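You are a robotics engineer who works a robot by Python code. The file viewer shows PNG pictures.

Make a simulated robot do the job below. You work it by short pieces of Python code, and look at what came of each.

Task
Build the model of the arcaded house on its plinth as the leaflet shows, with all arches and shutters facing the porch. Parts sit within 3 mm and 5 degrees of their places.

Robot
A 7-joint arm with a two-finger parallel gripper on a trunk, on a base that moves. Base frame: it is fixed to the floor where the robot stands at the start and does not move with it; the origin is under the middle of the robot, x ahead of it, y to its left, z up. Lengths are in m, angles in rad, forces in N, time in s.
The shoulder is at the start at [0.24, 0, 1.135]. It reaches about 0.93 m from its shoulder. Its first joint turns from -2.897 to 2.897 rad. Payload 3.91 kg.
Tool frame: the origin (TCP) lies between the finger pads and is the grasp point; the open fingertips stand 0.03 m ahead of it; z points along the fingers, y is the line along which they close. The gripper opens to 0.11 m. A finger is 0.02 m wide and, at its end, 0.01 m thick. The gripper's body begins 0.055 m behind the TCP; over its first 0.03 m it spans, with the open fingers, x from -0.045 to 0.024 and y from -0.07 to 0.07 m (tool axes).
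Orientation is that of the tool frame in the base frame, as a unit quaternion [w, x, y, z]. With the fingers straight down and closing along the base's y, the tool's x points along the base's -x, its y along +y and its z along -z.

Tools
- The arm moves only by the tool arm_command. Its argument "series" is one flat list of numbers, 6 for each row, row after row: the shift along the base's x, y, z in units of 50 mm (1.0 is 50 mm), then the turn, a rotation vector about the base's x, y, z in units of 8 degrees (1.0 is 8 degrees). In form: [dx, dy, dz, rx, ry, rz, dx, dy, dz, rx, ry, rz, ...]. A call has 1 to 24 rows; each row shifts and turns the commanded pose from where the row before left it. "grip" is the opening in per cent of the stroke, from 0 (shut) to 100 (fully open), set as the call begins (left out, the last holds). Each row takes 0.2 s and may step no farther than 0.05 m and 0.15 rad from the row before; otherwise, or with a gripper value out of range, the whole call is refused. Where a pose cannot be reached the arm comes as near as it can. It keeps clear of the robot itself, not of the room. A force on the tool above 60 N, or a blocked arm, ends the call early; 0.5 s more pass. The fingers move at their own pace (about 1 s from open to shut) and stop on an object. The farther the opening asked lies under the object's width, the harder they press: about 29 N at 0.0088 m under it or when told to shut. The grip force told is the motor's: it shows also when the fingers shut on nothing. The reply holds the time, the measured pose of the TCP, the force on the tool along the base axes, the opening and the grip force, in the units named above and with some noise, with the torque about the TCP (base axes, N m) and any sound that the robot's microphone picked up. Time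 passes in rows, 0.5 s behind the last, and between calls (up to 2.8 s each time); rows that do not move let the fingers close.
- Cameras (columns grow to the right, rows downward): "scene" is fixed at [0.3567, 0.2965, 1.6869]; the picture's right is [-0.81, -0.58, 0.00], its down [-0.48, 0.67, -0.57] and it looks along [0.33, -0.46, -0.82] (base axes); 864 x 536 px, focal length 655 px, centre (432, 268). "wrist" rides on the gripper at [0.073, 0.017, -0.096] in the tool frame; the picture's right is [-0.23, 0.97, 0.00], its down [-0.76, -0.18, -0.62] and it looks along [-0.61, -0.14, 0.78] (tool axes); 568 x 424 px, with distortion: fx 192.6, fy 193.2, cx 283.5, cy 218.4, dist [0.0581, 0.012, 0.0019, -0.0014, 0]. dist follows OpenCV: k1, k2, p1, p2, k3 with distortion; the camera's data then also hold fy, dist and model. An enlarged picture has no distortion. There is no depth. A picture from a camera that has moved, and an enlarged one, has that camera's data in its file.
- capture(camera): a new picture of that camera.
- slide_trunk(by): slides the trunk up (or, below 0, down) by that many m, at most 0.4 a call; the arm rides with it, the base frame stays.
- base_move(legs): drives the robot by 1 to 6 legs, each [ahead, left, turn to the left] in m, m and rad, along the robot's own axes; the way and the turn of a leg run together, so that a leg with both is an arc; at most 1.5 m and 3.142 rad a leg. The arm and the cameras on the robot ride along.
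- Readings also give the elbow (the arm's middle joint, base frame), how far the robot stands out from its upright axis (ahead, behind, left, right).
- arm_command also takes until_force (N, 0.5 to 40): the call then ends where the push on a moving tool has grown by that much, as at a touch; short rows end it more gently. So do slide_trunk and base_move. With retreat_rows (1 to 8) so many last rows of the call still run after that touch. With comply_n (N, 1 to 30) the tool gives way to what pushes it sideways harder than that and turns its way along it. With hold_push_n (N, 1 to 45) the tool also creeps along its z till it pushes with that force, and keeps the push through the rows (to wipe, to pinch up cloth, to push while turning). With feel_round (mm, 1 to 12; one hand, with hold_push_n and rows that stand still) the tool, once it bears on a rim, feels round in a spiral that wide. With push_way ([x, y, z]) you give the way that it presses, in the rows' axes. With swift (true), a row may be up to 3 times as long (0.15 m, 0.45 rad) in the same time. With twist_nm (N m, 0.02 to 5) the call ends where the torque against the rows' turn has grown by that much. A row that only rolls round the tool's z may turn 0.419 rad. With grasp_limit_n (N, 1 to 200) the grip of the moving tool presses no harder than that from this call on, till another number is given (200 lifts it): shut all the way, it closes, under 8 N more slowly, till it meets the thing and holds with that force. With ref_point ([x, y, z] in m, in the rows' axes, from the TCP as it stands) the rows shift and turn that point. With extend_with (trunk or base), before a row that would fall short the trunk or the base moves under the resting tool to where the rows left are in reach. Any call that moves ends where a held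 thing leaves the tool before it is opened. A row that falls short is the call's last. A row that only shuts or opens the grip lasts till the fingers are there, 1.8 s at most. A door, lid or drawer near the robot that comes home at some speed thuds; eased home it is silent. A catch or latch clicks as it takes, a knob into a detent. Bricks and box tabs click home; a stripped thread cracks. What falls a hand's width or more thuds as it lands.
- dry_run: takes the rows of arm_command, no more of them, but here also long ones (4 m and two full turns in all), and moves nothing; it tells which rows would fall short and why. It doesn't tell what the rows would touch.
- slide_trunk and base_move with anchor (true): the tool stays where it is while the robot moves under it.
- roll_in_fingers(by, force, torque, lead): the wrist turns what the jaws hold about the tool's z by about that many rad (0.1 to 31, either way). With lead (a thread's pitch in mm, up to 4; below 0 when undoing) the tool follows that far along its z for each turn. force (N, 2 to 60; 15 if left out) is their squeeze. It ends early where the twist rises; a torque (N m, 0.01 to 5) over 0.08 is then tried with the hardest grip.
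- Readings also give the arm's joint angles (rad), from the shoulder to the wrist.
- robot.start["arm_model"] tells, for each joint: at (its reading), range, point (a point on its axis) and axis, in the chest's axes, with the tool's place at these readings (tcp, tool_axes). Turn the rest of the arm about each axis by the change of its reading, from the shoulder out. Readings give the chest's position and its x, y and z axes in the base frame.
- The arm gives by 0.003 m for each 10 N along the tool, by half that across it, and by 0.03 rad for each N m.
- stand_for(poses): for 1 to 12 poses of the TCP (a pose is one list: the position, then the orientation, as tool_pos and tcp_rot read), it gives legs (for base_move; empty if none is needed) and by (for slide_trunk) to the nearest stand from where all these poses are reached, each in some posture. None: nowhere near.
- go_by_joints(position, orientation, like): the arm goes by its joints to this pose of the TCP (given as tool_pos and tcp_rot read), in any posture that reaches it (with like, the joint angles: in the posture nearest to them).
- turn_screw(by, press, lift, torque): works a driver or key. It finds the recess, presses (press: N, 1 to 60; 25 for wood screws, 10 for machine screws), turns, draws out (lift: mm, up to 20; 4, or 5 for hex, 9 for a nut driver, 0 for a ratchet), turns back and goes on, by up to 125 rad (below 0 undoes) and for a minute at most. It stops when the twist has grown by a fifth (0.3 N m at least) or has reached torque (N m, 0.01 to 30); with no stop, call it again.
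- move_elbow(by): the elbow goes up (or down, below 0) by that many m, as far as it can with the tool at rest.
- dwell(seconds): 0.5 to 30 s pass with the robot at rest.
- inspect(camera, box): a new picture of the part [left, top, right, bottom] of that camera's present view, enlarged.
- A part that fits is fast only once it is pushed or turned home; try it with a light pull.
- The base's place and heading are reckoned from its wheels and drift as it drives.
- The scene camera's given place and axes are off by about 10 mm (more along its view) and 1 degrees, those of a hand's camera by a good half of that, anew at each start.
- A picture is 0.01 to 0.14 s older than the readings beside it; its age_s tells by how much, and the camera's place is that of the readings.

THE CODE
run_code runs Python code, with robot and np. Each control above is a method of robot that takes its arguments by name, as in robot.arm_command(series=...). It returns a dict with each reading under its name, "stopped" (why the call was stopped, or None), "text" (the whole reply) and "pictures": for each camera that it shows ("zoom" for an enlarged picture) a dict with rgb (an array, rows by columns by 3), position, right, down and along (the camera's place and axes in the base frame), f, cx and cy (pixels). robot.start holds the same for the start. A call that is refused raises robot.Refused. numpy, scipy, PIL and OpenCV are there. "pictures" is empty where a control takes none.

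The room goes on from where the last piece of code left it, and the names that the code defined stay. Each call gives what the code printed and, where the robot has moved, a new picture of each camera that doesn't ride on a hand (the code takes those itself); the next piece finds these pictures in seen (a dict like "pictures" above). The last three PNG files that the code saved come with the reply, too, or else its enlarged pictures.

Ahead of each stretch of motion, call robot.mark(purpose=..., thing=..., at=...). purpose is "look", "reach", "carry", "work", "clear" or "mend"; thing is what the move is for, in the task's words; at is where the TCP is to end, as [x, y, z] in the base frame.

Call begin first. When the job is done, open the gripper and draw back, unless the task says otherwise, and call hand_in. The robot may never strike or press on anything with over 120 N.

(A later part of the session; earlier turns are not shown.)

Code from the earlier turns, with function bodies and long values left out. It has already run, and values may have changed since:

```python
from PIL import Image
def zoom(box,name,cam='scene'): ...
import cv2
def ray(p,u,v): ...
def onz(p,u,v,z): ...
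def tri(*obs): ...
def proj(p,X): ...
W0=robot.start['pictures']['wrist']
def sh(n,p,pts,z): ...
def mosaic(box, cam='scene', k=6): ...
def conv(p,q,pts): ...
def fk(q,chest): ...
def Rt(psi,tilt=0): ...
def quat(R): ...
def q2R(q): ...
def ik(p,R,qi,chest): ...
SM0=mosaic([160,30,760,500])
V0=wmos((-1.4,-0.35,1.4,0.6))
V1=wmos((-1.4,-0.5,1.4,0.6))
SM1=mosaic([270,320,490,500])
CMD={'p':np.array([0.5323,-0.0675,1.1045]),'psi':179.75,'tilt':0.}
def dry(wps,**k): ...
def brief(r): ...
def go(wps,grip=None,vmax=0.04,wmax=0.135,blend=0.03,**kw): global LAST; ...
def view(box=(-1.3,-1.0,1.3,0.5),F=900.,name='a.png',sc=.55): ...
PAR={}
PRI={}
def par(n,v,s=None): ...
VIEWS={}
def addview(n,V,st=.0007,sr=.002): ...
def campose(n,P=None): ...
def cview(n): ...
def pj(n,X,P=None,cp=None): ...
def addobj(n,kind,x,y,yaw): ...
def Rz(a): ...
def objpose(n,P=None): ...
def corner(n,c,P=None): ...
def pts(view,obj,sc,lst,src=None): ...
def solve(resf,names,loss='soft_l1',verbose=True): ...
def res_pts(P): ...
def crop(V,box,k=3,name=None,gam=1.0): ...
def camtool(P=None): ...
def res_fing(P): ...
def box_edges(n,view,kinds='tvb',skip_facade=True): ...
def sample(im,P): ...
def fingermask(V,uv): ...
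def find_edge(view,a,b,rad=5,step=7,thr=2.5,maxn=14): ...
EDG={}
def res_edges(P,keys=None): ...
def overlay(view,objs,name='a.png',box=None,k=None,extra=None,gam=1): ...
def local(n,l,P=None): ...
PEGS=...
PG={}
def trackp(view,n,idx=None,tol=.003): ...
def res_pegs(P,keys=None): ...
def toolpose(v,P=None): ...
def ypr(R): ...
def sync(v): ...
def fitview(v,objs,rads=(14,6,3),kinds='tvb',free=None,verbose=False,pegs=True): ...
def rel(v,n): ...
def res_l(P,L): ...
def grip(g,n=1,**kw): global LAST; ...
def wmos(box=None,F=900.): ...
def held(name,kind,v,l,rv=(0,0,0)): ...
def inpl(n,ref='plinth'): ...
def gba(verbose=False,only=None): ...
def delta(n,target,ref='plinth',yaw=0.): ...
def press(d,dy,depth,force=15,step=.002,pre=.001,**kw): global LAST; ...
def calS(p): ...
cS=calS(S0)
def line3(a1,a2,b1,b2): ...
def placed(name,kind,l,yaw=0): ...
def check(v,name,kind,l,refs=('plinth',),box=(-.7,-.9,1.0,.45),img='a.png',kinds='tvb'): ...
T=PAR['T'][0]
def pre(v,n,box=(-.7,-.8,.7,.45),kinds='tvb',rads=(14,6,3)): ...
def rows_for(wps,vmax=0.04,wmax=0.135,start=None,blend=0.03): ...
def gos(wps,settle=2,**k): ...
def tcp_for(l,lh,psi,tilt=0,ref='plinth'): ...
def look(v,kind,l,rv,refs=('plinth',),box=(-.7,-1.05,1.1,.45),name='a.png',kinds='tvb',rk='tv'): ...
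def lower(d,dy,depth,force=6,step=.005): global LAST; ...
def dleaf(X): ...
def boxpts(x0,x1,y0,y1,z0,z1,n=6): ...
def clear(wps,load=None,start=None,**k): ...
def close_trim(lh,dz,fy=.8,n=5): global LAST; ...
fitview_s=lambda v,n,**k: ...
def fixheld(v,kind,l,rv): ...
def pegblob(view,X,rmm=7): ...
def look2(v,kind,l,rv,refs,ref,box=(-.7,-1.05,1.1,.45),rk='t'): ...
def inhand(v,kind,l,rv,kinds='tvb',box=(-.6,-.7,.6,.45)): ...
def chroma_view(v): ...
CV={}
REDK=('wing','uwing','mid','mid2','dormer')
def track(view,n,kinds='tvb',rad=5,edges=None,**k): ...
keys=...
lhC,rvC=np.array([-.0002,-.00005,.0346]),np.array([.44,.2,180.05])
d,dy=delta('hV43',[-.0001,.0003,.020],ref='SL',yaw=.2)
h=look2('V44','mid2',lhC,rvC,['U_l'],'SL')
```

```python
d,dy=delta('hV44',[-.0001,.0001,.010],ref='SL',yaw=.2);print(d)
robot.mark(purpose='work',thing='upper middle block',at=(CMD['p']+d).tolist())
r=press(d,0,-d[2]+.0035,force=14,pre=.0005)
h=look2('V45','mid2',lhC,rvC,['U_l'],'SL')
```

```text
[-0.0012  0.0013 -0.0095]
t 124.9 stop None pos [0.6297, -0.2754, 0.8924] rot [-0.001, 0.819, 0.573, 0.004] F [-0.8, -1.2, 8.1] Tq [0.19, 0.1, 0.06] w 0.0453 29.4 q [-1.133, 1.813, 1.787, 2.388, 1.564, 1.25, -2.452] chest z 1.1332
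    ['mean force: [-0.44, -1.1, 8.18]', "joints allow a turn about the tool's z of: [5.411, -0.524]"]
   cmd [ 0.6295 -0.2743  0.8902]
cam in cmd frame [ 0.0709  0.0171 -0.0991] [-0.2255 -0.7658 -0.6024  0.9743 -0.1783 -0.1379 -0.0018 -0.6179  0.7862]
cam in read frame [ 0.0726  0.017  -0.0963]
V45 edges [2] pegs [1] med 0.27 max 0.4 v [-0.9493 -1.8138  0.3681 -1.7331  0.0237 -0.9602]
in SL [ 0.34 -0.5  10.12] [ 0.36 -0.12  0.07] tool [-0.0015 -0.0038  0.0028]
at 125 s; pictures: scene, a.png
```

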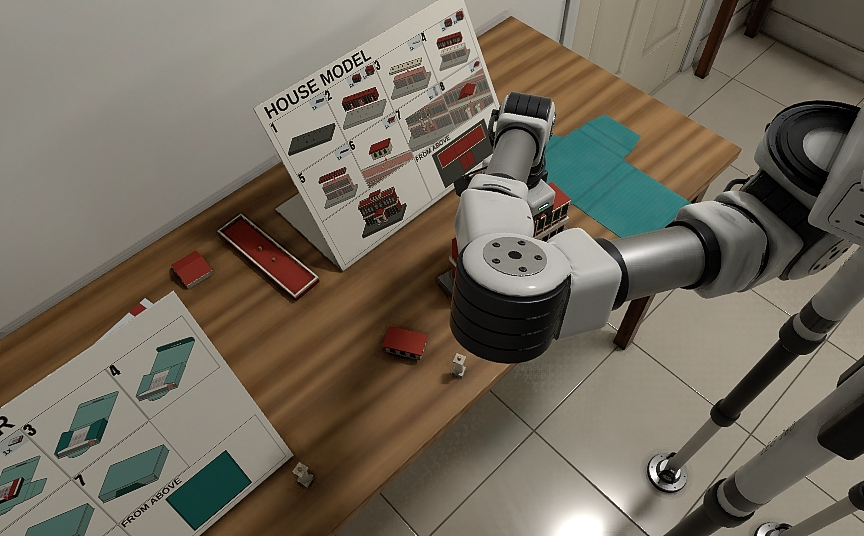

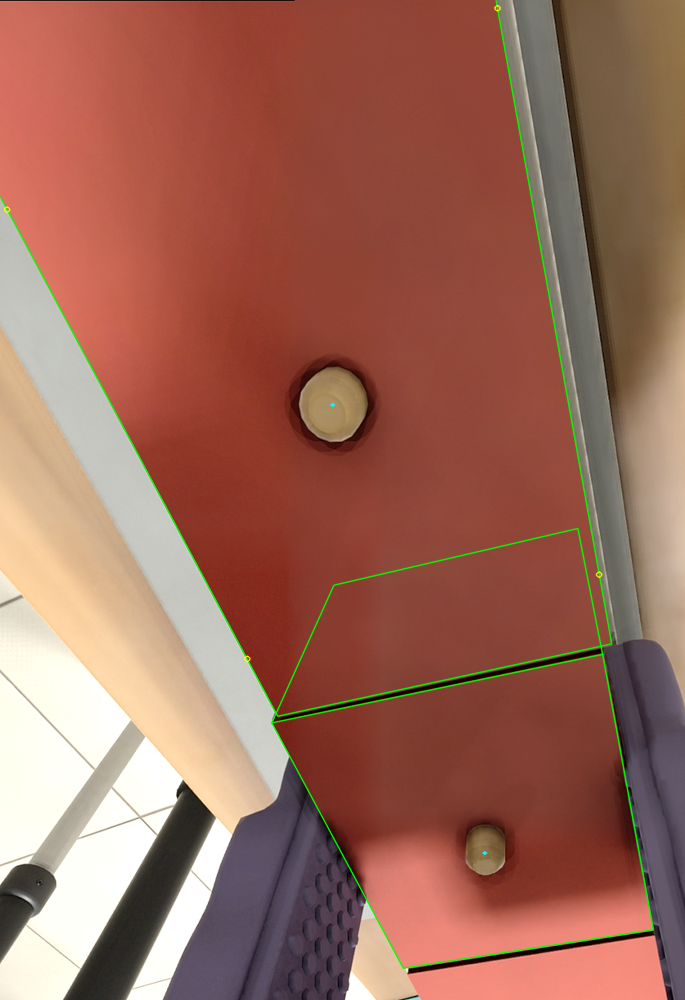

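```python
a=np.hstack([crop(V1,(1230,50,1360,180),5),crop(V1,(1830,105,1960,235),5)])
b=np.hstack([crop(V0,(730,160,860,290),5),crop(V0,(1260,195,1390,325),5)])
Image.fromarray(np.vstack([a,b])).save('a.png')
a=np.hstack([crop(SM1,(1050,180,1230,360),3.6),crop(SM1,(110,835,290,1015),3.6)])
b=np.hstack([crop(SM0,(40,1290,360,1610),2.025),crop(V1,(1490,640,1620,770),648/130)[:648,:648]])
Image.fromarray(np.vstack([a,b])).save('b.png')
cW0=dict(W0);c=cview('V0');cW0.update({k:c[k] for k in('position','right','down','along')})
print('stool legs',onz(cW0,298,76,0),onz(cW0,315,137,0),'seat',onz(cW0,322,120,.45),onz(cW0,355,65,.45))
print('table2',onz(cW0,341,168,T),onz(cW0,372,2,T))
print('robot foot',onz(cS,667,472,0.02),onz(cS,772,533,0.02), 'table leg',onz(cS,621,347,0))
```

```text
stool legs [0.4764 0.2883 0.    ] [0.7756 0.3361 0.    ] seat [0.5827 0.3247 0.45  ] [0.4624 0.4329 0.45  ]
table2 [0.6053 0.3113 0.7873] [0.3724 0.3587 0.7873]
robot foot [ 0.1851 -0.438   0.02  ] [-0.0817 -0.4426  0.02  ] table leg [ 0.4372 -0.71    0.    ]
at 125 s; pictures: a.png, b.png
```

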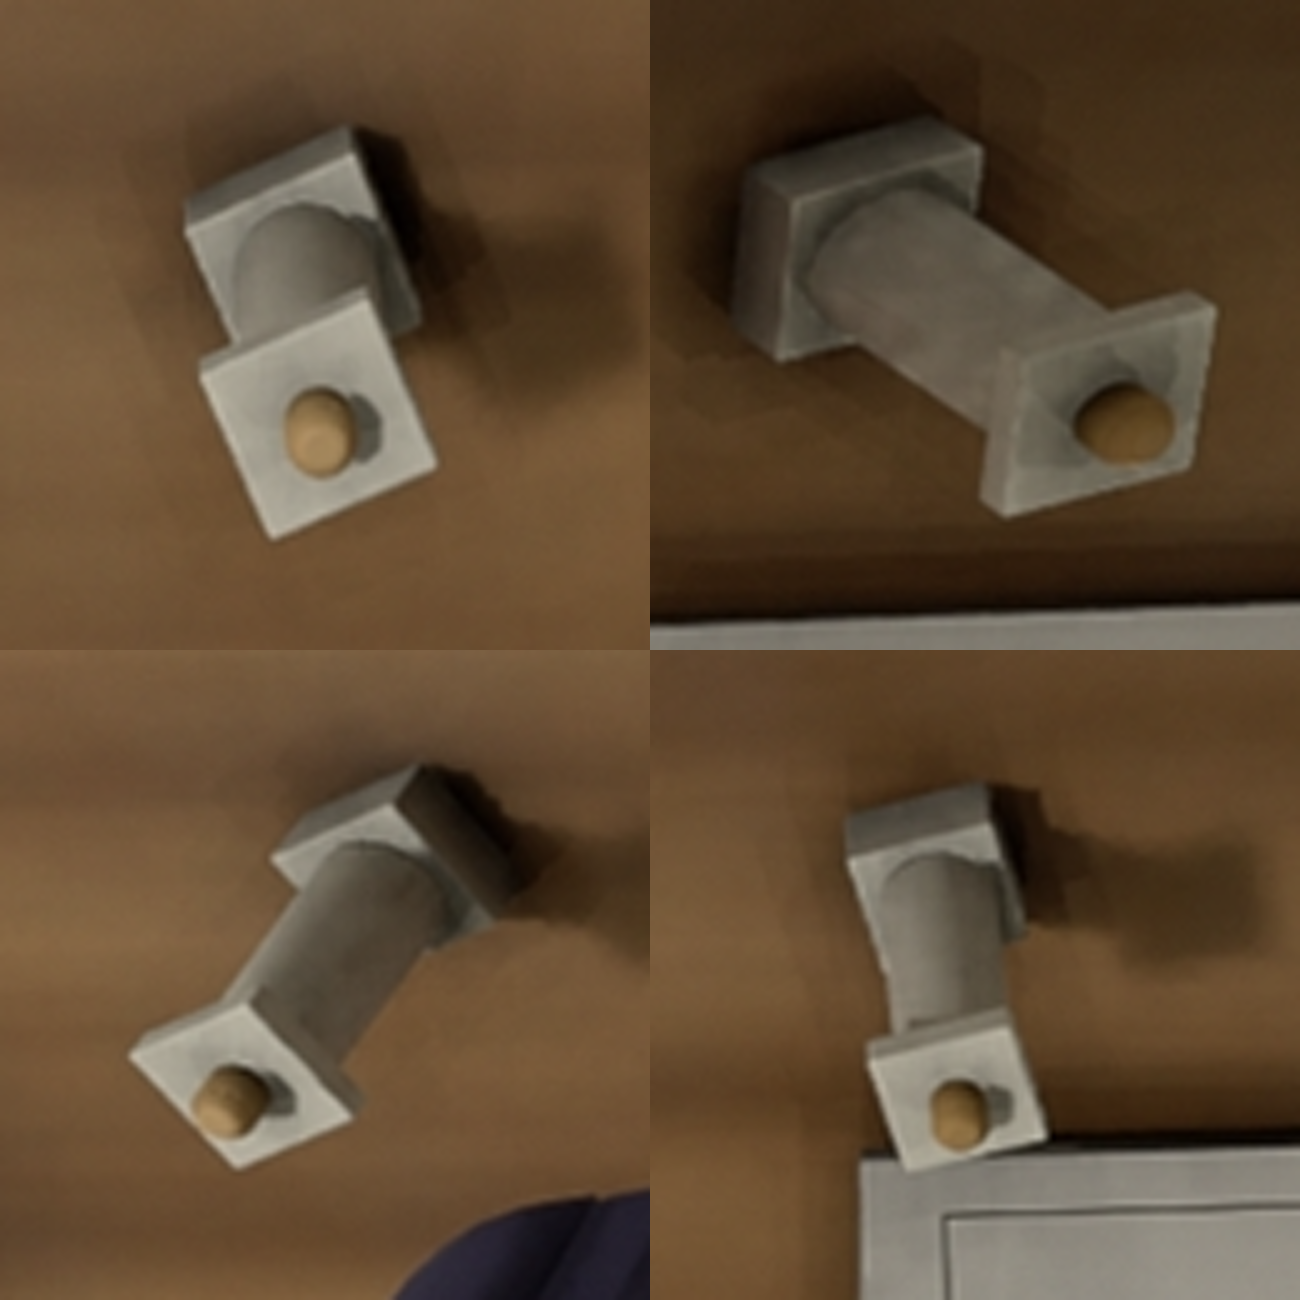

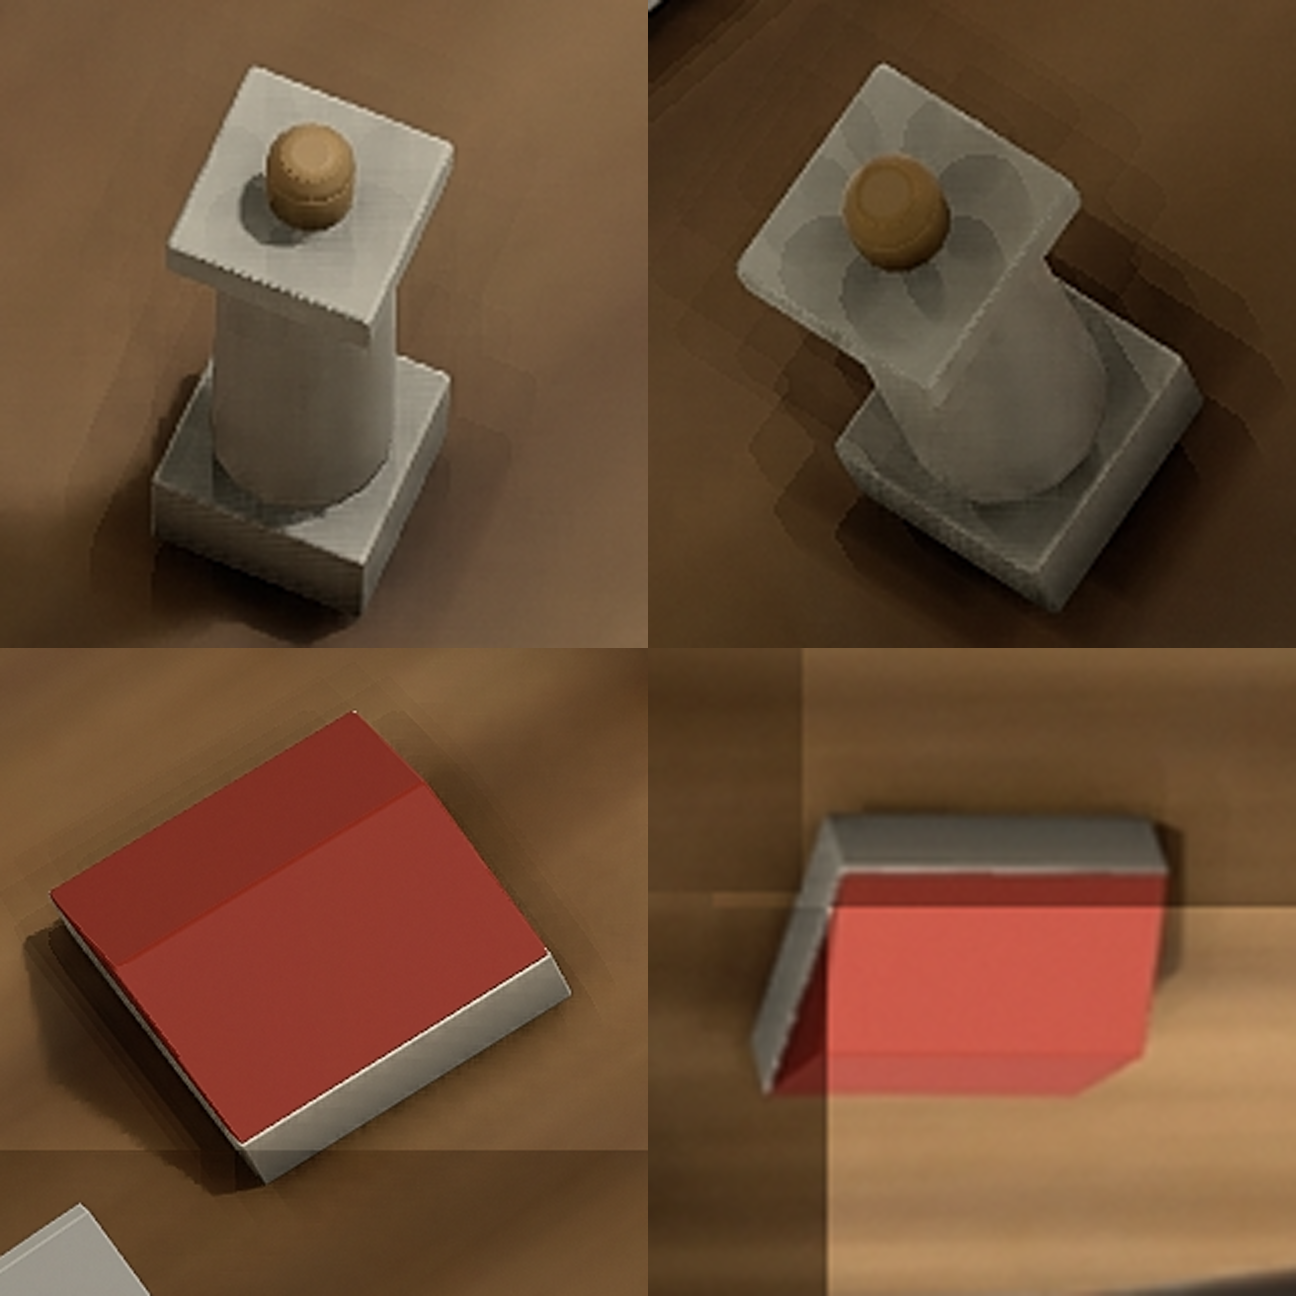

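```python
addobj('c1','col',.577,-.055,200);addobj('c2','col',.655,.195,190);par('d_col',[.016,.016,.047],[.002,.002,.01])
def cp(view,obj,org,k,lst): return [(view,obj,c,np.array(org)+(np.array(uv)+.5)/k-.5) for c,uv in lst]
CP=cp('V1','c1',(1230,50),5,[((1,-1,1),(370,298)),((1,1,1),(200,376)),((-1,1,1),(273,541)),((-1,-1,1),(439,467)),((1,-1,0),(349,125)),((1,1,0),(185,203))])
CP+=cp('V1','c2',(1830-130,105),5,[((1,-1,1),(1218,308)),((1,1,1),(1027,362)),((-1,1,1),(1005,518)),((-1,-1,1),(1193,468)),((1,-1,0),(930,116)),((1,1,0),(747,169))])
CP+=cp('V0','c1',(730,160-130),5,[((1,-1,1),(243,1006)),((1,1,1),(128,1057)),((-1,1,1),(237,1170)),((-1,-1,1),(355,1118)),((1,-1,0),(419,765))])
CP+=cp('V0','c2',(1260-130,195-130),5,[((1,-1,1),(1010,1022)),((1,1,1),(867,1058)),((-1,1,1),(902,1174)),((-1,-1,1),(1050,1138)),((1,-1,0),(987,783)),((1,1,0),(846,820))])
CP+=cp('S1','c1',(1050,180),3.6,[((-1,1,1),(254,65)),((1,1,1),(456,146)),((1,-1,1),(370,327)),((-1,-1,1),(166,245)),((1,-1,0),(362,618)),((-1,-1,0),(152,535))])
CP+=cp('S1','c2',(110-180,835),3.6,[((-1,1,1),(882,62)),((1,1,1),(1078,188)),((1,-1,1),(930,392)),((-1,-1,1),(735,268)),((1,-1,0),(1057,614)),((1,1,0),(1204,402))])
solve(lambda P:res_l(P,CP)*2,['o_c1','o_c2','d_col']);print((res_l(PAR,CP)*2).round(1))
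print('ridge',tri((cview('S'),40+426/2.025,1290+(785-648)/2.025),(cview('V1'),1490+(800-648)/4.985,640+(1053-648)/4.985)),tri((cview('S'),40+120/2.025,1290+(966-648)/2.025),(cview('V1'),1490+(1142-648)/4.985,640+(1053-648)/4.985)),T)
robot.mark(purpose='clear',thing='upper middle block',at=(CMD['p']+[0,0,.1]).tolist())
r=grip(70)
p0=CMD['p'].copy()
r=go([([p0[0],p0[1],.985],CMD['psi'])],vmax=.03)
addview('V46',view((-1.2,-1.05,1.0,.45)),.002,.002)
```

```text
o_c1 [ 584.2  -59.9 3328. ] +- [0.1 0.1 8.9] yaw 190.68
o_c2 [ 669.1  194.5 3209. ] +- [0.1 0.1 8.1] yaw 183.86
d_col [15.  15.  45.3] +- [0.1 0.1 0.2] 
[ 0.  -0.5 -0.3 -0.5 -0.2 -0.2  0.2 -0.2 -0.4  0.2  1.2 -1.   0.3 -1.  -0.3 -1.3 -0.5 -0.2 -0.2 -0.2 -1.5 -0.1 -0.  -0.9  0.5 -0.8 -0.6 -0.4 -0.4 -0.  -0.2
  0.2  0.8 -0.5  0.2  0.6 -0.   0.6  0.7 -0.1 -0.6  0.1 -1.1 -0.7  0.4 -1.1 -0.9 -0.5 -0.2 -0.9  0.1 -0.1 -0.4  0.2 -1.3 -0.9  2.   0.2  0.1 -0.5 -0.3 -1.3
 -0.3  0.6 -0.5  0.3  0.4 -1.1 -1.2  1.1]
ridge (array([1.0558, 0.0116, 0.8064]), [0.0013, 0.0013]) (array([1.0639, 0.0591, 0.8104]), [0.0001, 0.0001]) 0.7873254991557985
t 126.0 stop None pos [0.6297, -0.2754, 0.8924] rot [0.0, 0.82, 0.573, 0.004] F [0.1, 0.3, -0.2] Tq [-0.02, -0.02, -0.02] w 0.0774 0.0 q [-1.133, 1.815, 1.787, 2.388, 1.562, 1.25, -2.452] chest z 1.133
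    ['mean force: [-0.18, -0.13, 0.0]', "joints allow a turn about the tool's z of: [5.411, -0.524]"]
t 127.4 stop None pos [0.63, -0.2772, 0.9849] rot [0.0, 0.82, 0.573, 0.004] F [1.2, 0.3, 0.2] Tq [0.05, 0.01, -0.01] w 0.0774 0.1 q [-1.203, 1.925, 1.52, 2.379, 1.293, 1.353, -2.379] chest z 1.133
    ["joints allow a turn about the tool's z of: [5.411, -0.698]"]
   cmd [ 0.6295 -0.2743  0.985 ] 429.8 0.0
cam in cmd frame [ 0.0697  0.0175 -0.096 ] [-0.2248 -0.7657 -0.6026  0.9744 -0.1789 -0.1364 -0.0034 -0.6178  0.7864]
cam in read frame [ 0.0729  0.0166 -0.0955]
at 127 s; pictures: scene, a.png
```

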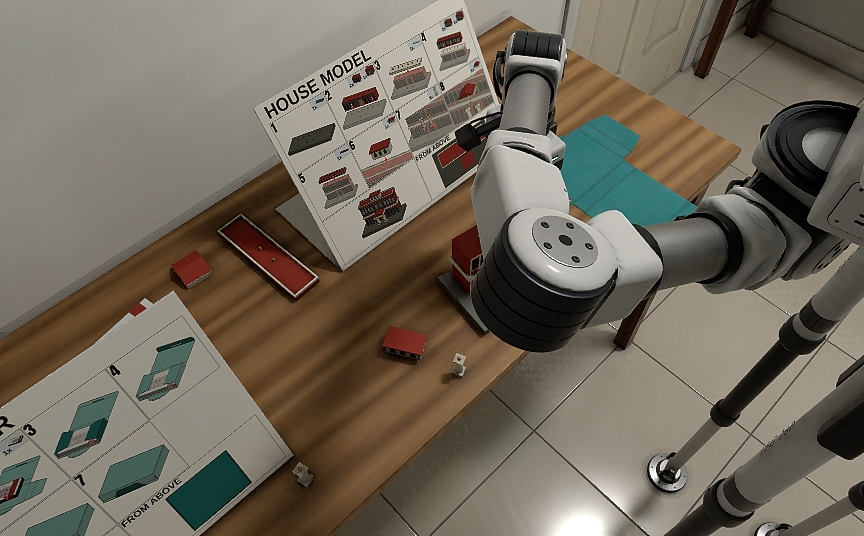

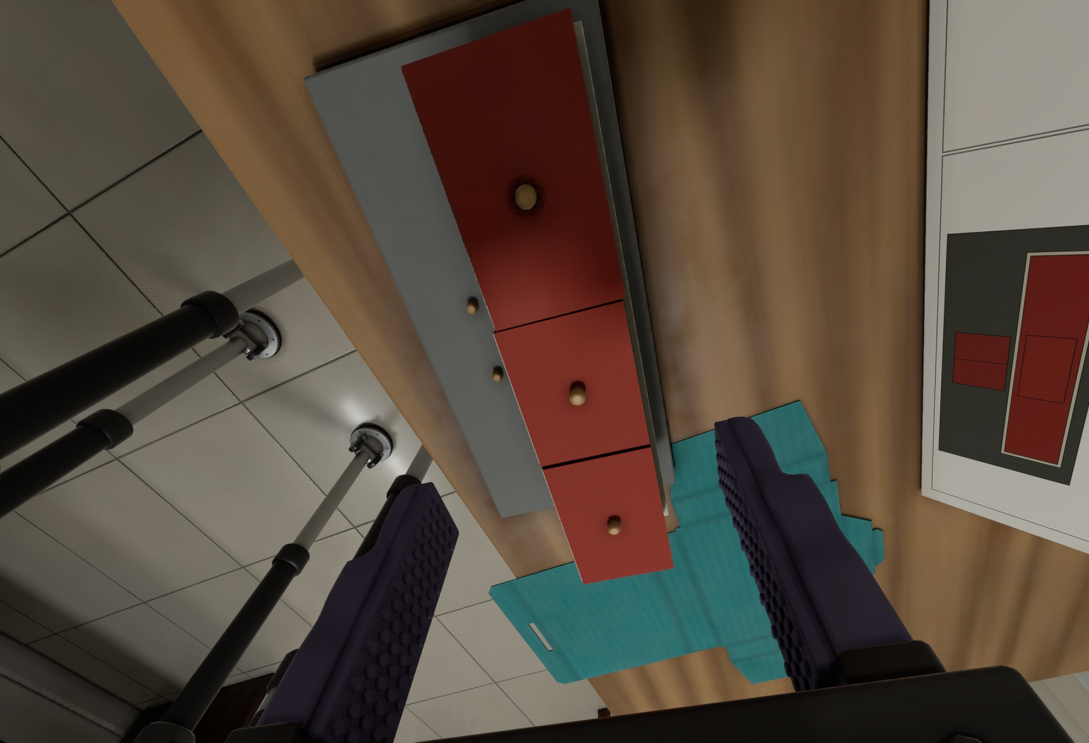

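```python
fitview('V46',['plinth'],rads=(8,4,3),kinds='t');print(res_edges(PAR,[('V46','plinth')]).round(1),res_pegs(PAR,[('V46','plinth')]).round(1))
placed('U_m','mid2',[.0012,.0266,.071])
for n in('U_l','U_m','U_r'):
    X=local(n,[0,0,.0482]);q=pegblob('V46',X);Y=onz(cview('V46'),*q,X[2]);t0,R0=objpose('plinth');print(n,(R0.T@(Y-t0)*1000).round(2),(R0.T@(X-t0)*1000).round(2))
overlay('V46',['plinth','U_l','U_m','U_r'],'a.png',gam=.7,extra=local('plinth',PEGS['plinth'][6:]))
def reach(S,hd,tgs):
    Rb=Rz(np.radians(hd));chest=np.array([.14,0,1.134]);c=np.r_[S,0]-Rb@[.24,0,0];print('centre',c)
    for k,(p,psi,tl) in tgs.items():
        pp=Rb.T@(np.array(p)-c);R=Rb.T@Rt(psi,tl);w=pp-R[:,2]*.205-chest-[.1,0,0];D=np.linalg.norm(w)
        al=np.arccos(min(D/.73,1));az=np.arctan2(w[1],w[0]);qi=np.array([-(az+al*.95),1.72,1.8,2*al,1.5,1.3,0.]);qi[6]=np.radians(-(psi-hd-250))+.69+(az-al+1.13)
        q,e1,e2=ik(pp,R,qi,chest);print('  ',k,round(D,3),q.round(2),round(e1,4),round(e2,3))
print(Rt(160,15)[:,2],Rt(160,-15)[:,2])
pp=lambda x:local('plinth',[x,-.027,.075])
TL=-15 if Rt(160,-15)[0,2]>0 else 15
tgs={'roof':([.971,-.055,.813],352.6,0),'roofpl':([.629,-.278,.93],250,0),'dormer':([.675,-.049,.82],199.3,0),'dormpl':([.629,-.278,.98],250,0),
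'c1':([.584,-.06,.845],280.7,TL),'c1b':([.584,-.06,.845],370.7,TL),'c2':([.669,.1945,.845],273.9,TL),'c2b':([.669,.1945,.845],183.9,TL),'pl':(pp(-.019),160,TL),'pr':(pp(.019),160,TL),'porch':([1.059,.036,.813],255.2,TL)}
reach([.355,.02],25,tgs)
```

```text
V46 edges [4] pegs [2] med 0.45 max 4.1 v [-0.2604  1.3755  0.7357 -2.1737  0.4322  1.8533]
[-0.2 -4.1 -1.6  0.5 -0.4  0.4  0.4 -2.4] [ 1.1 -0.9  1.3 -1.4]
U_l [-65.41  27.47 119.2 ] [-62.57  27.75 119.2 ]
U_m [ -1.53  26.55 119.2 ] [  1.2  26.6 119.2]
U_r [ 64.    26.65 119.21] [ 64.86  26.82 119.21]
[-0.2432  0.0885 -0.9659] [ 0.2432 -0.0885 -0.9659]
centre [ 0.1375 -0.0814  0.    ]
   roof 0.631 [-0.03  1.56  1.88  1.22  1.47  1.28 -0.61] 0.0 0.0
   roofpl 0.405 [0.2  1.8  1.7  2.15 1.44 1.34 0.03] 0.0 0.0
   dormer 0.345 [-0.46  1.67  1.97  2.34  1.78  1.22  1.34] 0.0 0.0
   dormpl 0.408 [0.18 1.85 1.58 2.14 1.34 1.41 0.06] 0.0 0.0
   c1 0.288 [-0.21  1.79  2.    2.52  1.67  1.38 -0.45] 0.0 0.0
   c1b 0.304 [-0.51  1.66  1.93  2.47  1.53  1.25 -1.65] 0.0 0.0
   c2 0.352 [-0.99  1.79  1.97  2.32  1.83  1.34  0.58] 0.0 0.0
   c2b 0.325 [-1.32  1.61  1.89  2.4   1.98  1.14  2.34] 0.0 0.0
   pl 0.311 [0.21 1.76 1.9  2.45 1.96 1.3  1.19] 0.0 0.0
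   pr 0.333 [0.35 1.78 1.9  2.38 1.92 1.3  1.13] 0.0 0.0
   porch 0.702 [0.17 1.52 1.95 0.68 1.57 1.33 1.38] 0.0 0.0
at 127 s; pictures: a.png
```

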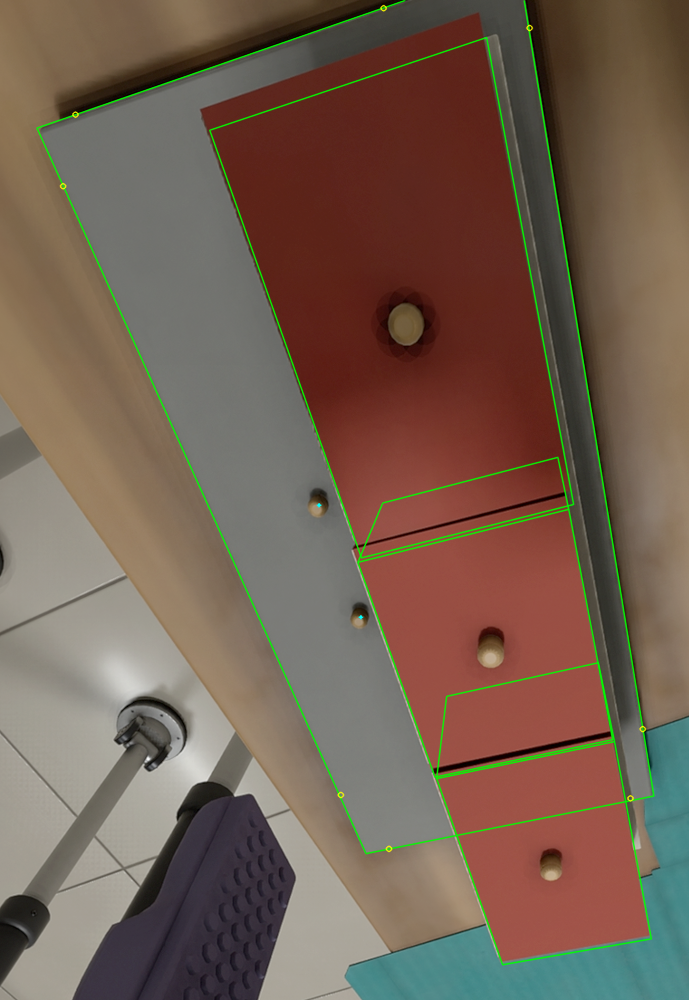

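```python
# rigid upper floor 'UP' (198 x 46 top), pegs as measured against the slab
par('d_upper',[.198,.046,.045],.0001);PEGS['upper']=[(-.0640,.0002,.0482),(.0001,-.0005,.0482),(.0640,0,.0482)]
REDK=REDK+('upper',)
placed('UP','upper',[.001,.027,.071],yaw=-.3);PRI['o_UP']=(PRI['o_UP'][0],np.array([.003,.003,.0003,.03,.001,.001]))
PAR['v_V46']=np.zeros(6);PRI['v_V46']=(np.zeros(6),np.array([.004]*3+[.004]*3))
fitview('V46',['UP'],rads=(25,8,3),kinds='t')
PL3=[((-1,-1,1),(1,-1,1)),((-1,1,1),(1,1,1)),((-1,-1,1),(-1,1,1))]
for rad in(8,4):
    track('V46','plinth',edges=PL3,rad=rad);trackp('V46','plinth',idx=[6,7],tol=.005)
    keys=[('V46','UP'),('V46','plinth')]
    solve(lambda P:np.r_[res_edges(P,keys),res_pegs(P,keys)],['v_V46','o_UP'],loss='cauchy',verbose=rad==4)
print(res_edges(PAR,keys).round(1),res_pegs(PAR,keys).round(1),inpl('UP'))
overlay('V46',['plinth','UP'],'a.png',gam=.7,extra=np.r_[local('plinth',PEGS['plinth'][6:]),local('UP',PEGS['upper'])],box=[500,0,1300,680])
overlay('V46',['plinth','UP'],'b.png',gam=.7,extra=np.r_[local('plinth',PEGS['plinth'][6:]),local('UP',PEGS['upper'])],box=[750,500,1350,1100]);
```

```text
V46 edges [4] pegs [3] med 0.69 max 1.5 v [-0.9196 -1.7471  0.5524  2.0998  1.8908 -6.9248]
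v_V46 [-1.2 -1.4  0.3 -0.7  0.9  1.6] +- [0.9 0.5 0.3 1.8 3.1 1.2] 
o_UP [ 629.2 -278.4  858.3 4371.6   -0.5   -0. ] +- [0.4 0.2 0.3 1.8 1.  1. ] yaw 250.47
[-0.2  0.6 -0.  -0.3  1.  -0.5 -0.1 -1.1  0.9 -2.7 -0.   1.8 -1.8  0.5] [ 1.3  0.3  4.   1.6  4.9 -3.7 -1.9 -9.8 -1.2 -8.7] (array([ 1.3791, 27.7129, 70.9277]), array([ 0.0116, -0.0257,  0.2646]))
at 127 s; pictures: a.png, b.png
```

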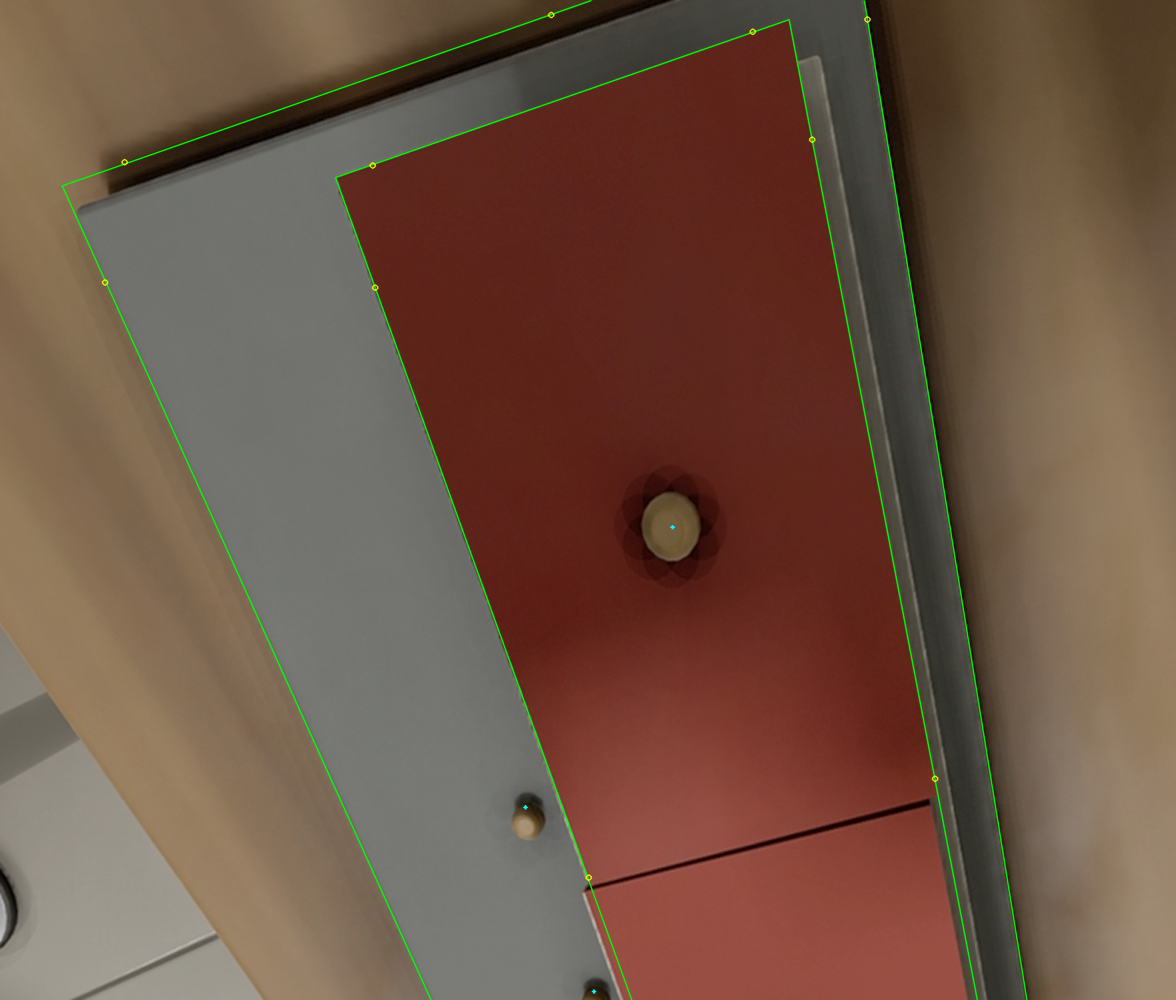

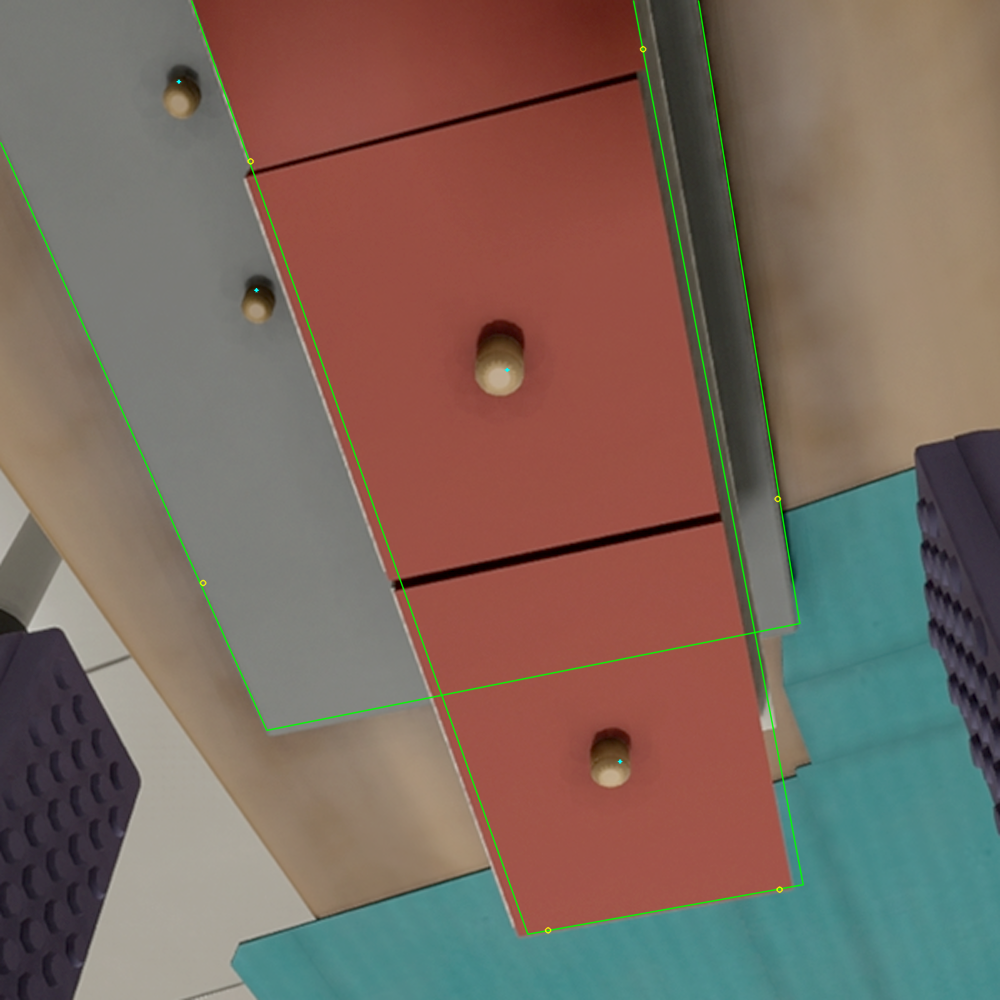

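```python
def grey_view(v):
    k=v+'_g';V=dict(VIEWS[v])
    if k not in CV:
        im=cv2.GaussianBlur(V['rgb'].astype('f4'),(0,0),.7);r=np.abs(im[...,0]-im[...,2])/(im[...,0]+im[...,2]+6)
        g=np.clip(1-(r-.03)/.22,0,1)*200+20;g=np.where(im.sum(-1)<3,0,g);CV[k]=np.dstack([g,g,g*.9]).astype('u1')
    V['rgb']=CV[k];return V
def trackg(view,n,edges,rad):
    out=[]
    for c0,c1 in edges:
        X=corner(n,[c0,c1]);p,R=campose(view)
        if ((X-p)@R[:,2]).min()<.02: continue
        a,b=pj(view,X);VIEWS['_t']=grey_view(view);q=find_edge('_t',a,b,rad,thr=14);del VIEWS['_t']
        if q is not None: out.append((c0,c1,q,1.0))
    EDG[view,n]=out
PL4=PL3+[((1,-1,1),(1,-.1,1))]
PAR['v_V46']=np.array([-.0003,.0014,.0007,-.002,0,.002])
keys=[('V46','plinth')]
for rad in(8,4):
    trackg('V46','plinth',PL4,rad);trackp('V46','plinth',idx=[6,7],tol=.005)
    solve(lambda P:np.r_[res_edges(P,keys),res_pegs(P,keys)],['v_V46'],loss='cauchy',verbose=rad==4)
print(res_edges(PAR,keys).round(1),res_pegs(PAR,keys).round(1))
c=cview('V46');t0,R0=objpose('plinth')
for l,q in PG['V46','UP']: print([(R0.T@(onz(c,*q,T+z)-t0)*1000).round(2) for z in(.1192,.1202)])
for e in EDG['V46','UP']: print(e[:2],[(R0.T@(onz(c,*q,T+.116)-t0)*1000).round(2) for q in e[2]])
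overlay('V46',['plinth'],'a.png',gam=.7,extra=np.r_[local('plinth',PEGS['plinth'][6:])]);
```

```text
v_V46 [ 0.1  1.4  0.2 -1.7  1.9  4.1] +- [1.  0.8 0.5 2.8 3.6 1.3] 
[-0.3 -0.1 -0.5 -0.2  0.1 -0.1 -0.4 -0.9] [ 0.6 -0.5  0.6 -0.9]
[array([-65.54,  27.63, 119.2 ]), array([-65.6 ,  27.76, 120.2 ])]
[array([ -1.86,  26.86, 119.2 ]), array([ -2.3 ,  26.99, 120.2 ])]
[array([ 63.52,  27.1 , 119.2 ]), array([ 62.7 ,  27.23, 120.2 ])]
((1, -1, 1), (1, 1, 1)) [array([ 97.84,   9.21, 116.  ]), array([ 97.74,  47.9 , 116.  ])]
((-1, 1, 1), (1, 1, 1)) [array([-92.21,  50.42, 116.  ]), array([-32.72,  50.87, 116.  ])]
((-1, -1, 1), (-1, 1, 1)) [array([-100.22,    8.32,  116.  ]), array([-100.58,   46.85,  116.  ])]
((-1, -1, 1), (1, -1, 1)) [array([-91.74,   4.47, 116.  ]), array([-31.39,   4.99, 116.  ])]
at 127 s; pictures: a.png
```

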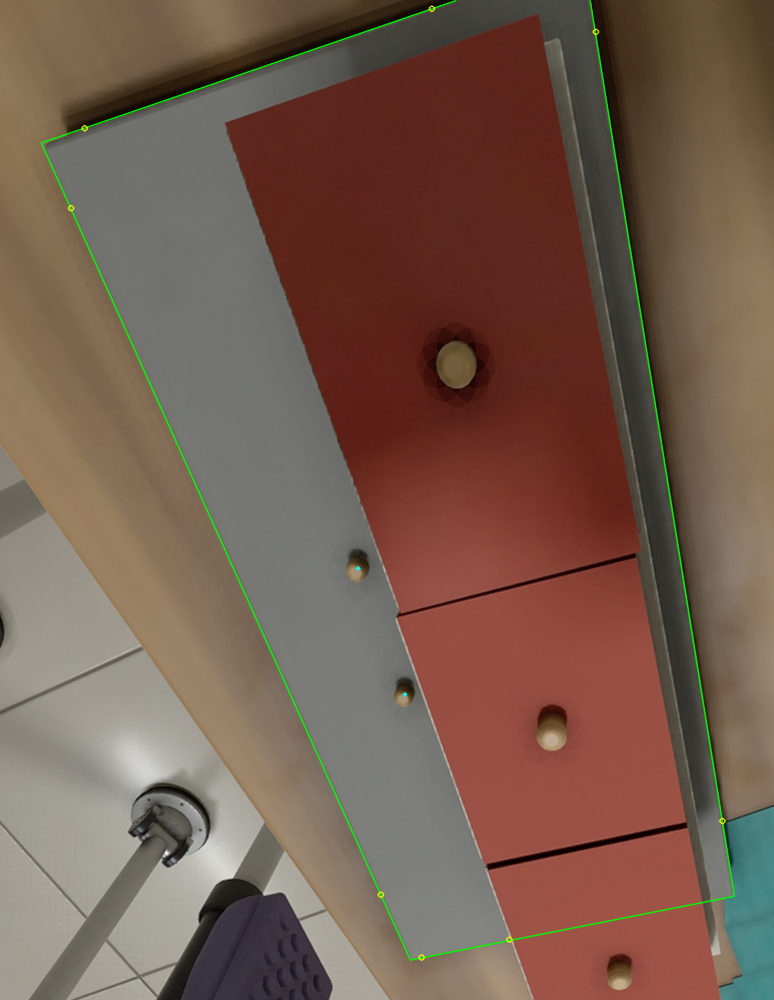

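```python
robot.mark(purpose='reach',thing='roof',at=[.971,-.055,T+.025])
r=robot.base_move(legs=[[.113,.163,.44]]);LAST=r;print(r['text'])
CMD.update(p=np.array(r['tool_pos']),psi=ypr(q2R(r['tcp_rot']))[0]+360)
addview('V47',view((-1.3,-1.0,1.3,.45)),.004,.01)
addview('S4',mosaic([425,150,610,340]));Image.fromarray(VIEWS['S4']['rgb']).save('b.png')
```

```text
time: 129.7
tool_pos: [0.6534, 0.1494, 0.9858]
tcp_rot: [0.0, 0.675, 0.738, 0.001]
force: [-0.6, 0.6, 0.5]
wrist_torque: [-0.02, 0.02, 0.03]
gripper_width: 0.0774
finger_force: 0.0
joint angles: [-1.203, 1.923, 1.52, 2.375, 1.29, 1.353, -2.374]
elbow: [0.3633, 0.3533, 1.26]
trunk travel left (down, up): [-0.647, 0.035]
robot x, y, heading: [0.1351, -0.085, 0.437]
stands out: [0.635, 0.34, 0.373, 0.34]
chest position: [0.2591, -0.0262, 1.1315]
chest axes: [[0.9063, 0.4226, -0.0001], [-0.4226, 0.9063, -0.0002], [0.0, 0.0002, 1.0]]
cam in cmd frame [ 0.0718  0.016  -0.0967] [-0.2277 -0.7622 -0.606   0.9737 -0.1791 -0.1405 -0.0014 -0.6221  0.783 ]
cam in read frame [ 0.0719  0.0162 -0.0966]
at 130 s; pictures: scene, a.png, b.png
```

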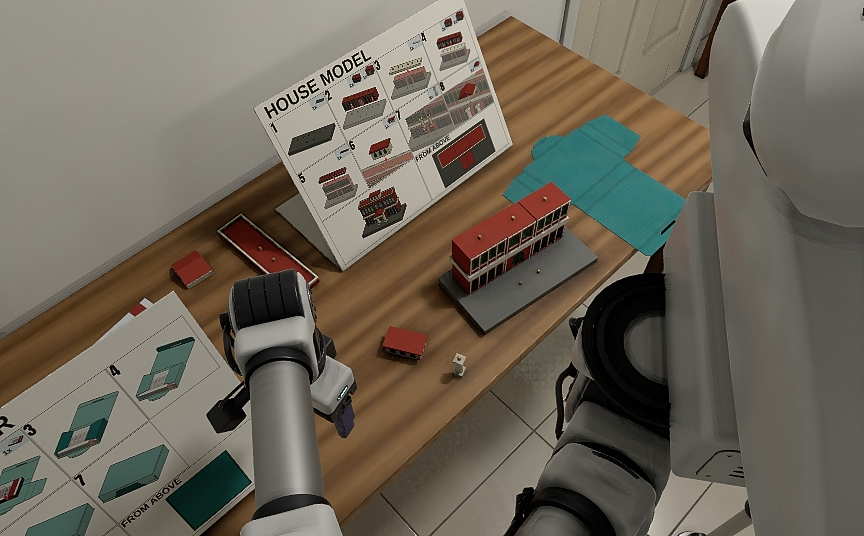

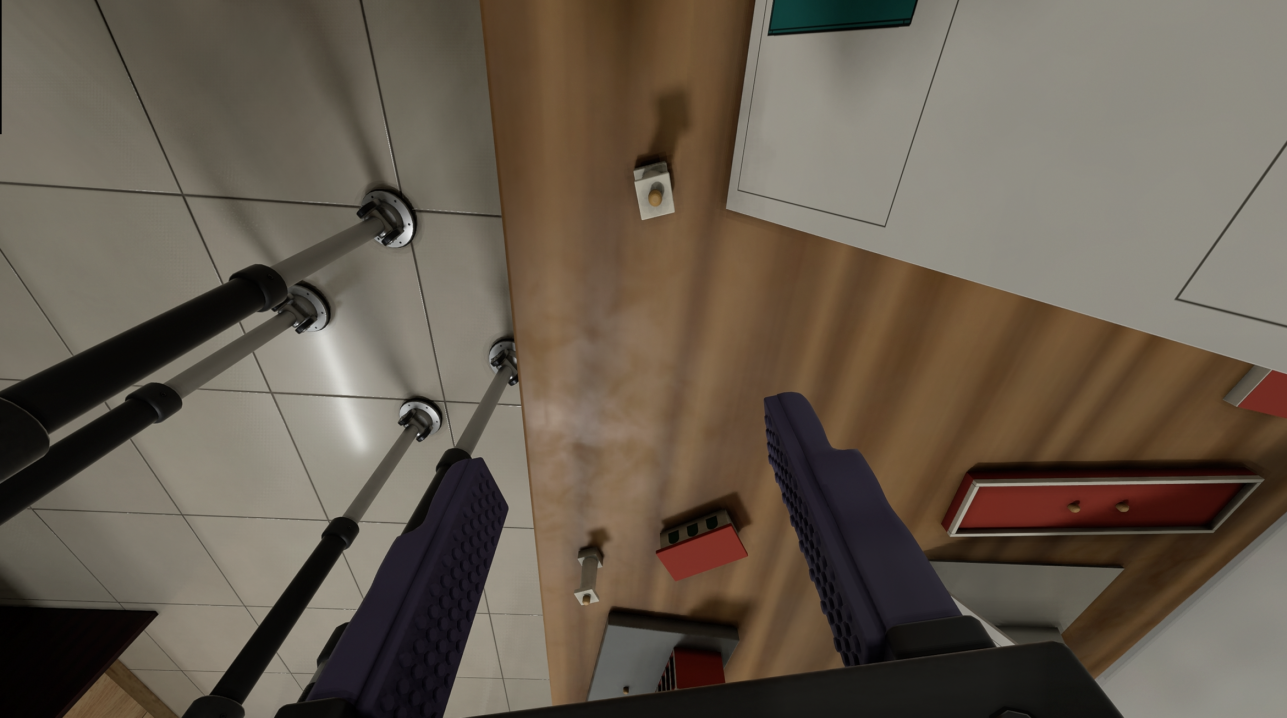

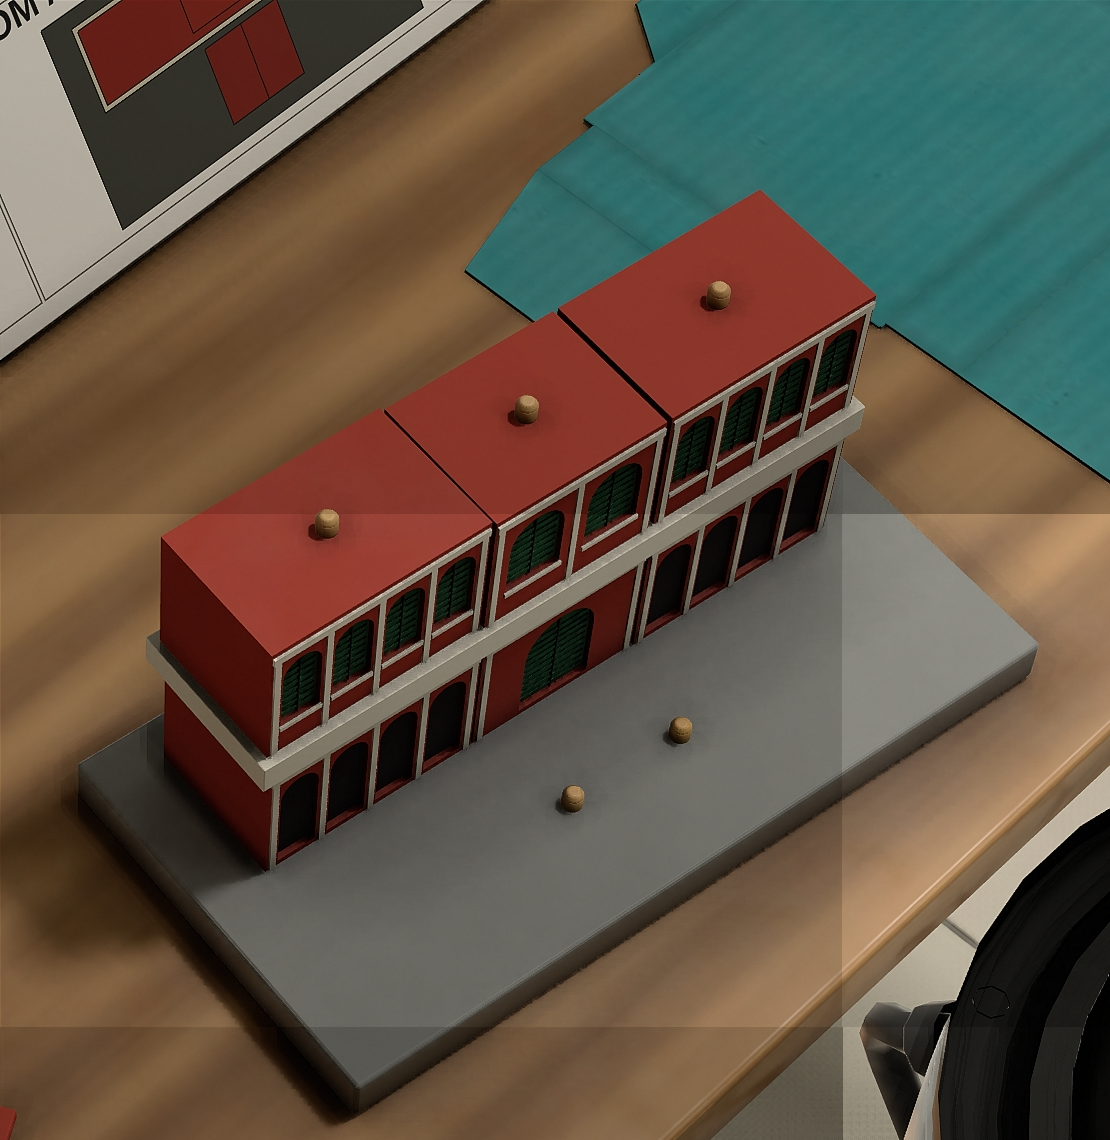

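```python
PEGS['col']=[(0,0,.0485)]
PRI['v_V47']=(np.zeros(6),np.array([.01,.01,.002,.003,.003,.02]))
NP=[('V47',o_,c,np.array(uv)/.55) for o_,c,uv in [('roof',(1,-1,1),(973,478)),('roof',(1,1,1),(949,536)),('roof',(-1,1,1),(1214,532)),('roof',(-1,-1,1),(1265,479)),('dormer',(1,-1,1),(656,551)),('dormer',(-1,-1,1),(731,526)),('dormer',(-1,1,1),(747,555)),('dormer',(1,1,1),(676,581)),('c2',(1,-1,1),(634,181)),('c2',(1,1,1),(640,220)),('c2',(-1,1,1),(676,212)),('c2',(-1,-1,1),(670,173))]]
solve(lambda P:res_l(P,NP),['v_V47']);print(res_l(PAR,NP).round(1))
for rad in(5,3):
    for n in('roof','dormer','c1','c2'): track('V47',n,'t',rad=rad);trackp('V47',n)
    keys=[('V47',n) for n in('roof','dormer','c1','c2')]
    solve(lambda P:np.r_[res_edges(P,keys),res_pegs(P,keys)],['v_V47'],loss='cauchy',verbose=rad==3)
print(res_edges(PAR,keys).round(1),res_pegs(PAR,keys).round(1))
overlay('V47',['roof','dormer','c1','c2','plinth'],'a.png',gam=.8)
fitview_s('S4','pl2');print('plinth',inpl('pl2'))
cS4=cview('S4');t0,R0=objpose('pl2')
for l in PEGS['upper']:
    q=pegblob('S4',local('UP',l));print((R0.T@(onz(cS4,*q,T+.1192)-t0)*1000).round(2))
```

```text
v_V47 [-0.5  1.9  0.1  0.1  1.9  0.5] +- [0.5 0.6 1.  2.6 1.8 1.1] 
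[ 3.5  4.2  0.5 -0.1 -1.   0.2 -0.3 -0.5 -0.5  1.6  0.8 -1.4  1.5 -0.1 -0.7 -0.4  0.1  0.2  1.4  0.1 -1.   0.  -1.  -0.5]
v_V47 [-0.8  1.6 -0.5  1.2  0.5  1.4] +- [0.1 0.4 0.6 1.9 0.4 0.4] 
[ 0.5  0.4  0.6  0.2 -0.6 -0.4  0.4  0.  -1.4 -1.  -0.1  0.   2.8 -1.8 -0.6 -0.9  0.4 -0.1  0.4  0.4  1.1  0.7 -0.  -0.  -0.4 -0.4  0.5  0.4  0.1  0.5 -0.
 -1.9] [ 0.2 -0.4  0.9 -0.6 -0.1  0.5]
plinth (array([ 0.1875, -0.4243,  0.    ]), array([ 0.    ,  0.    , -0.0138]))
[-65.43  28.33 119.2 ]
[ -1.44  27.16 119.2 ]
[ 63.45  27.13 119.2 ]
at 130 s; pictures: a.png
```

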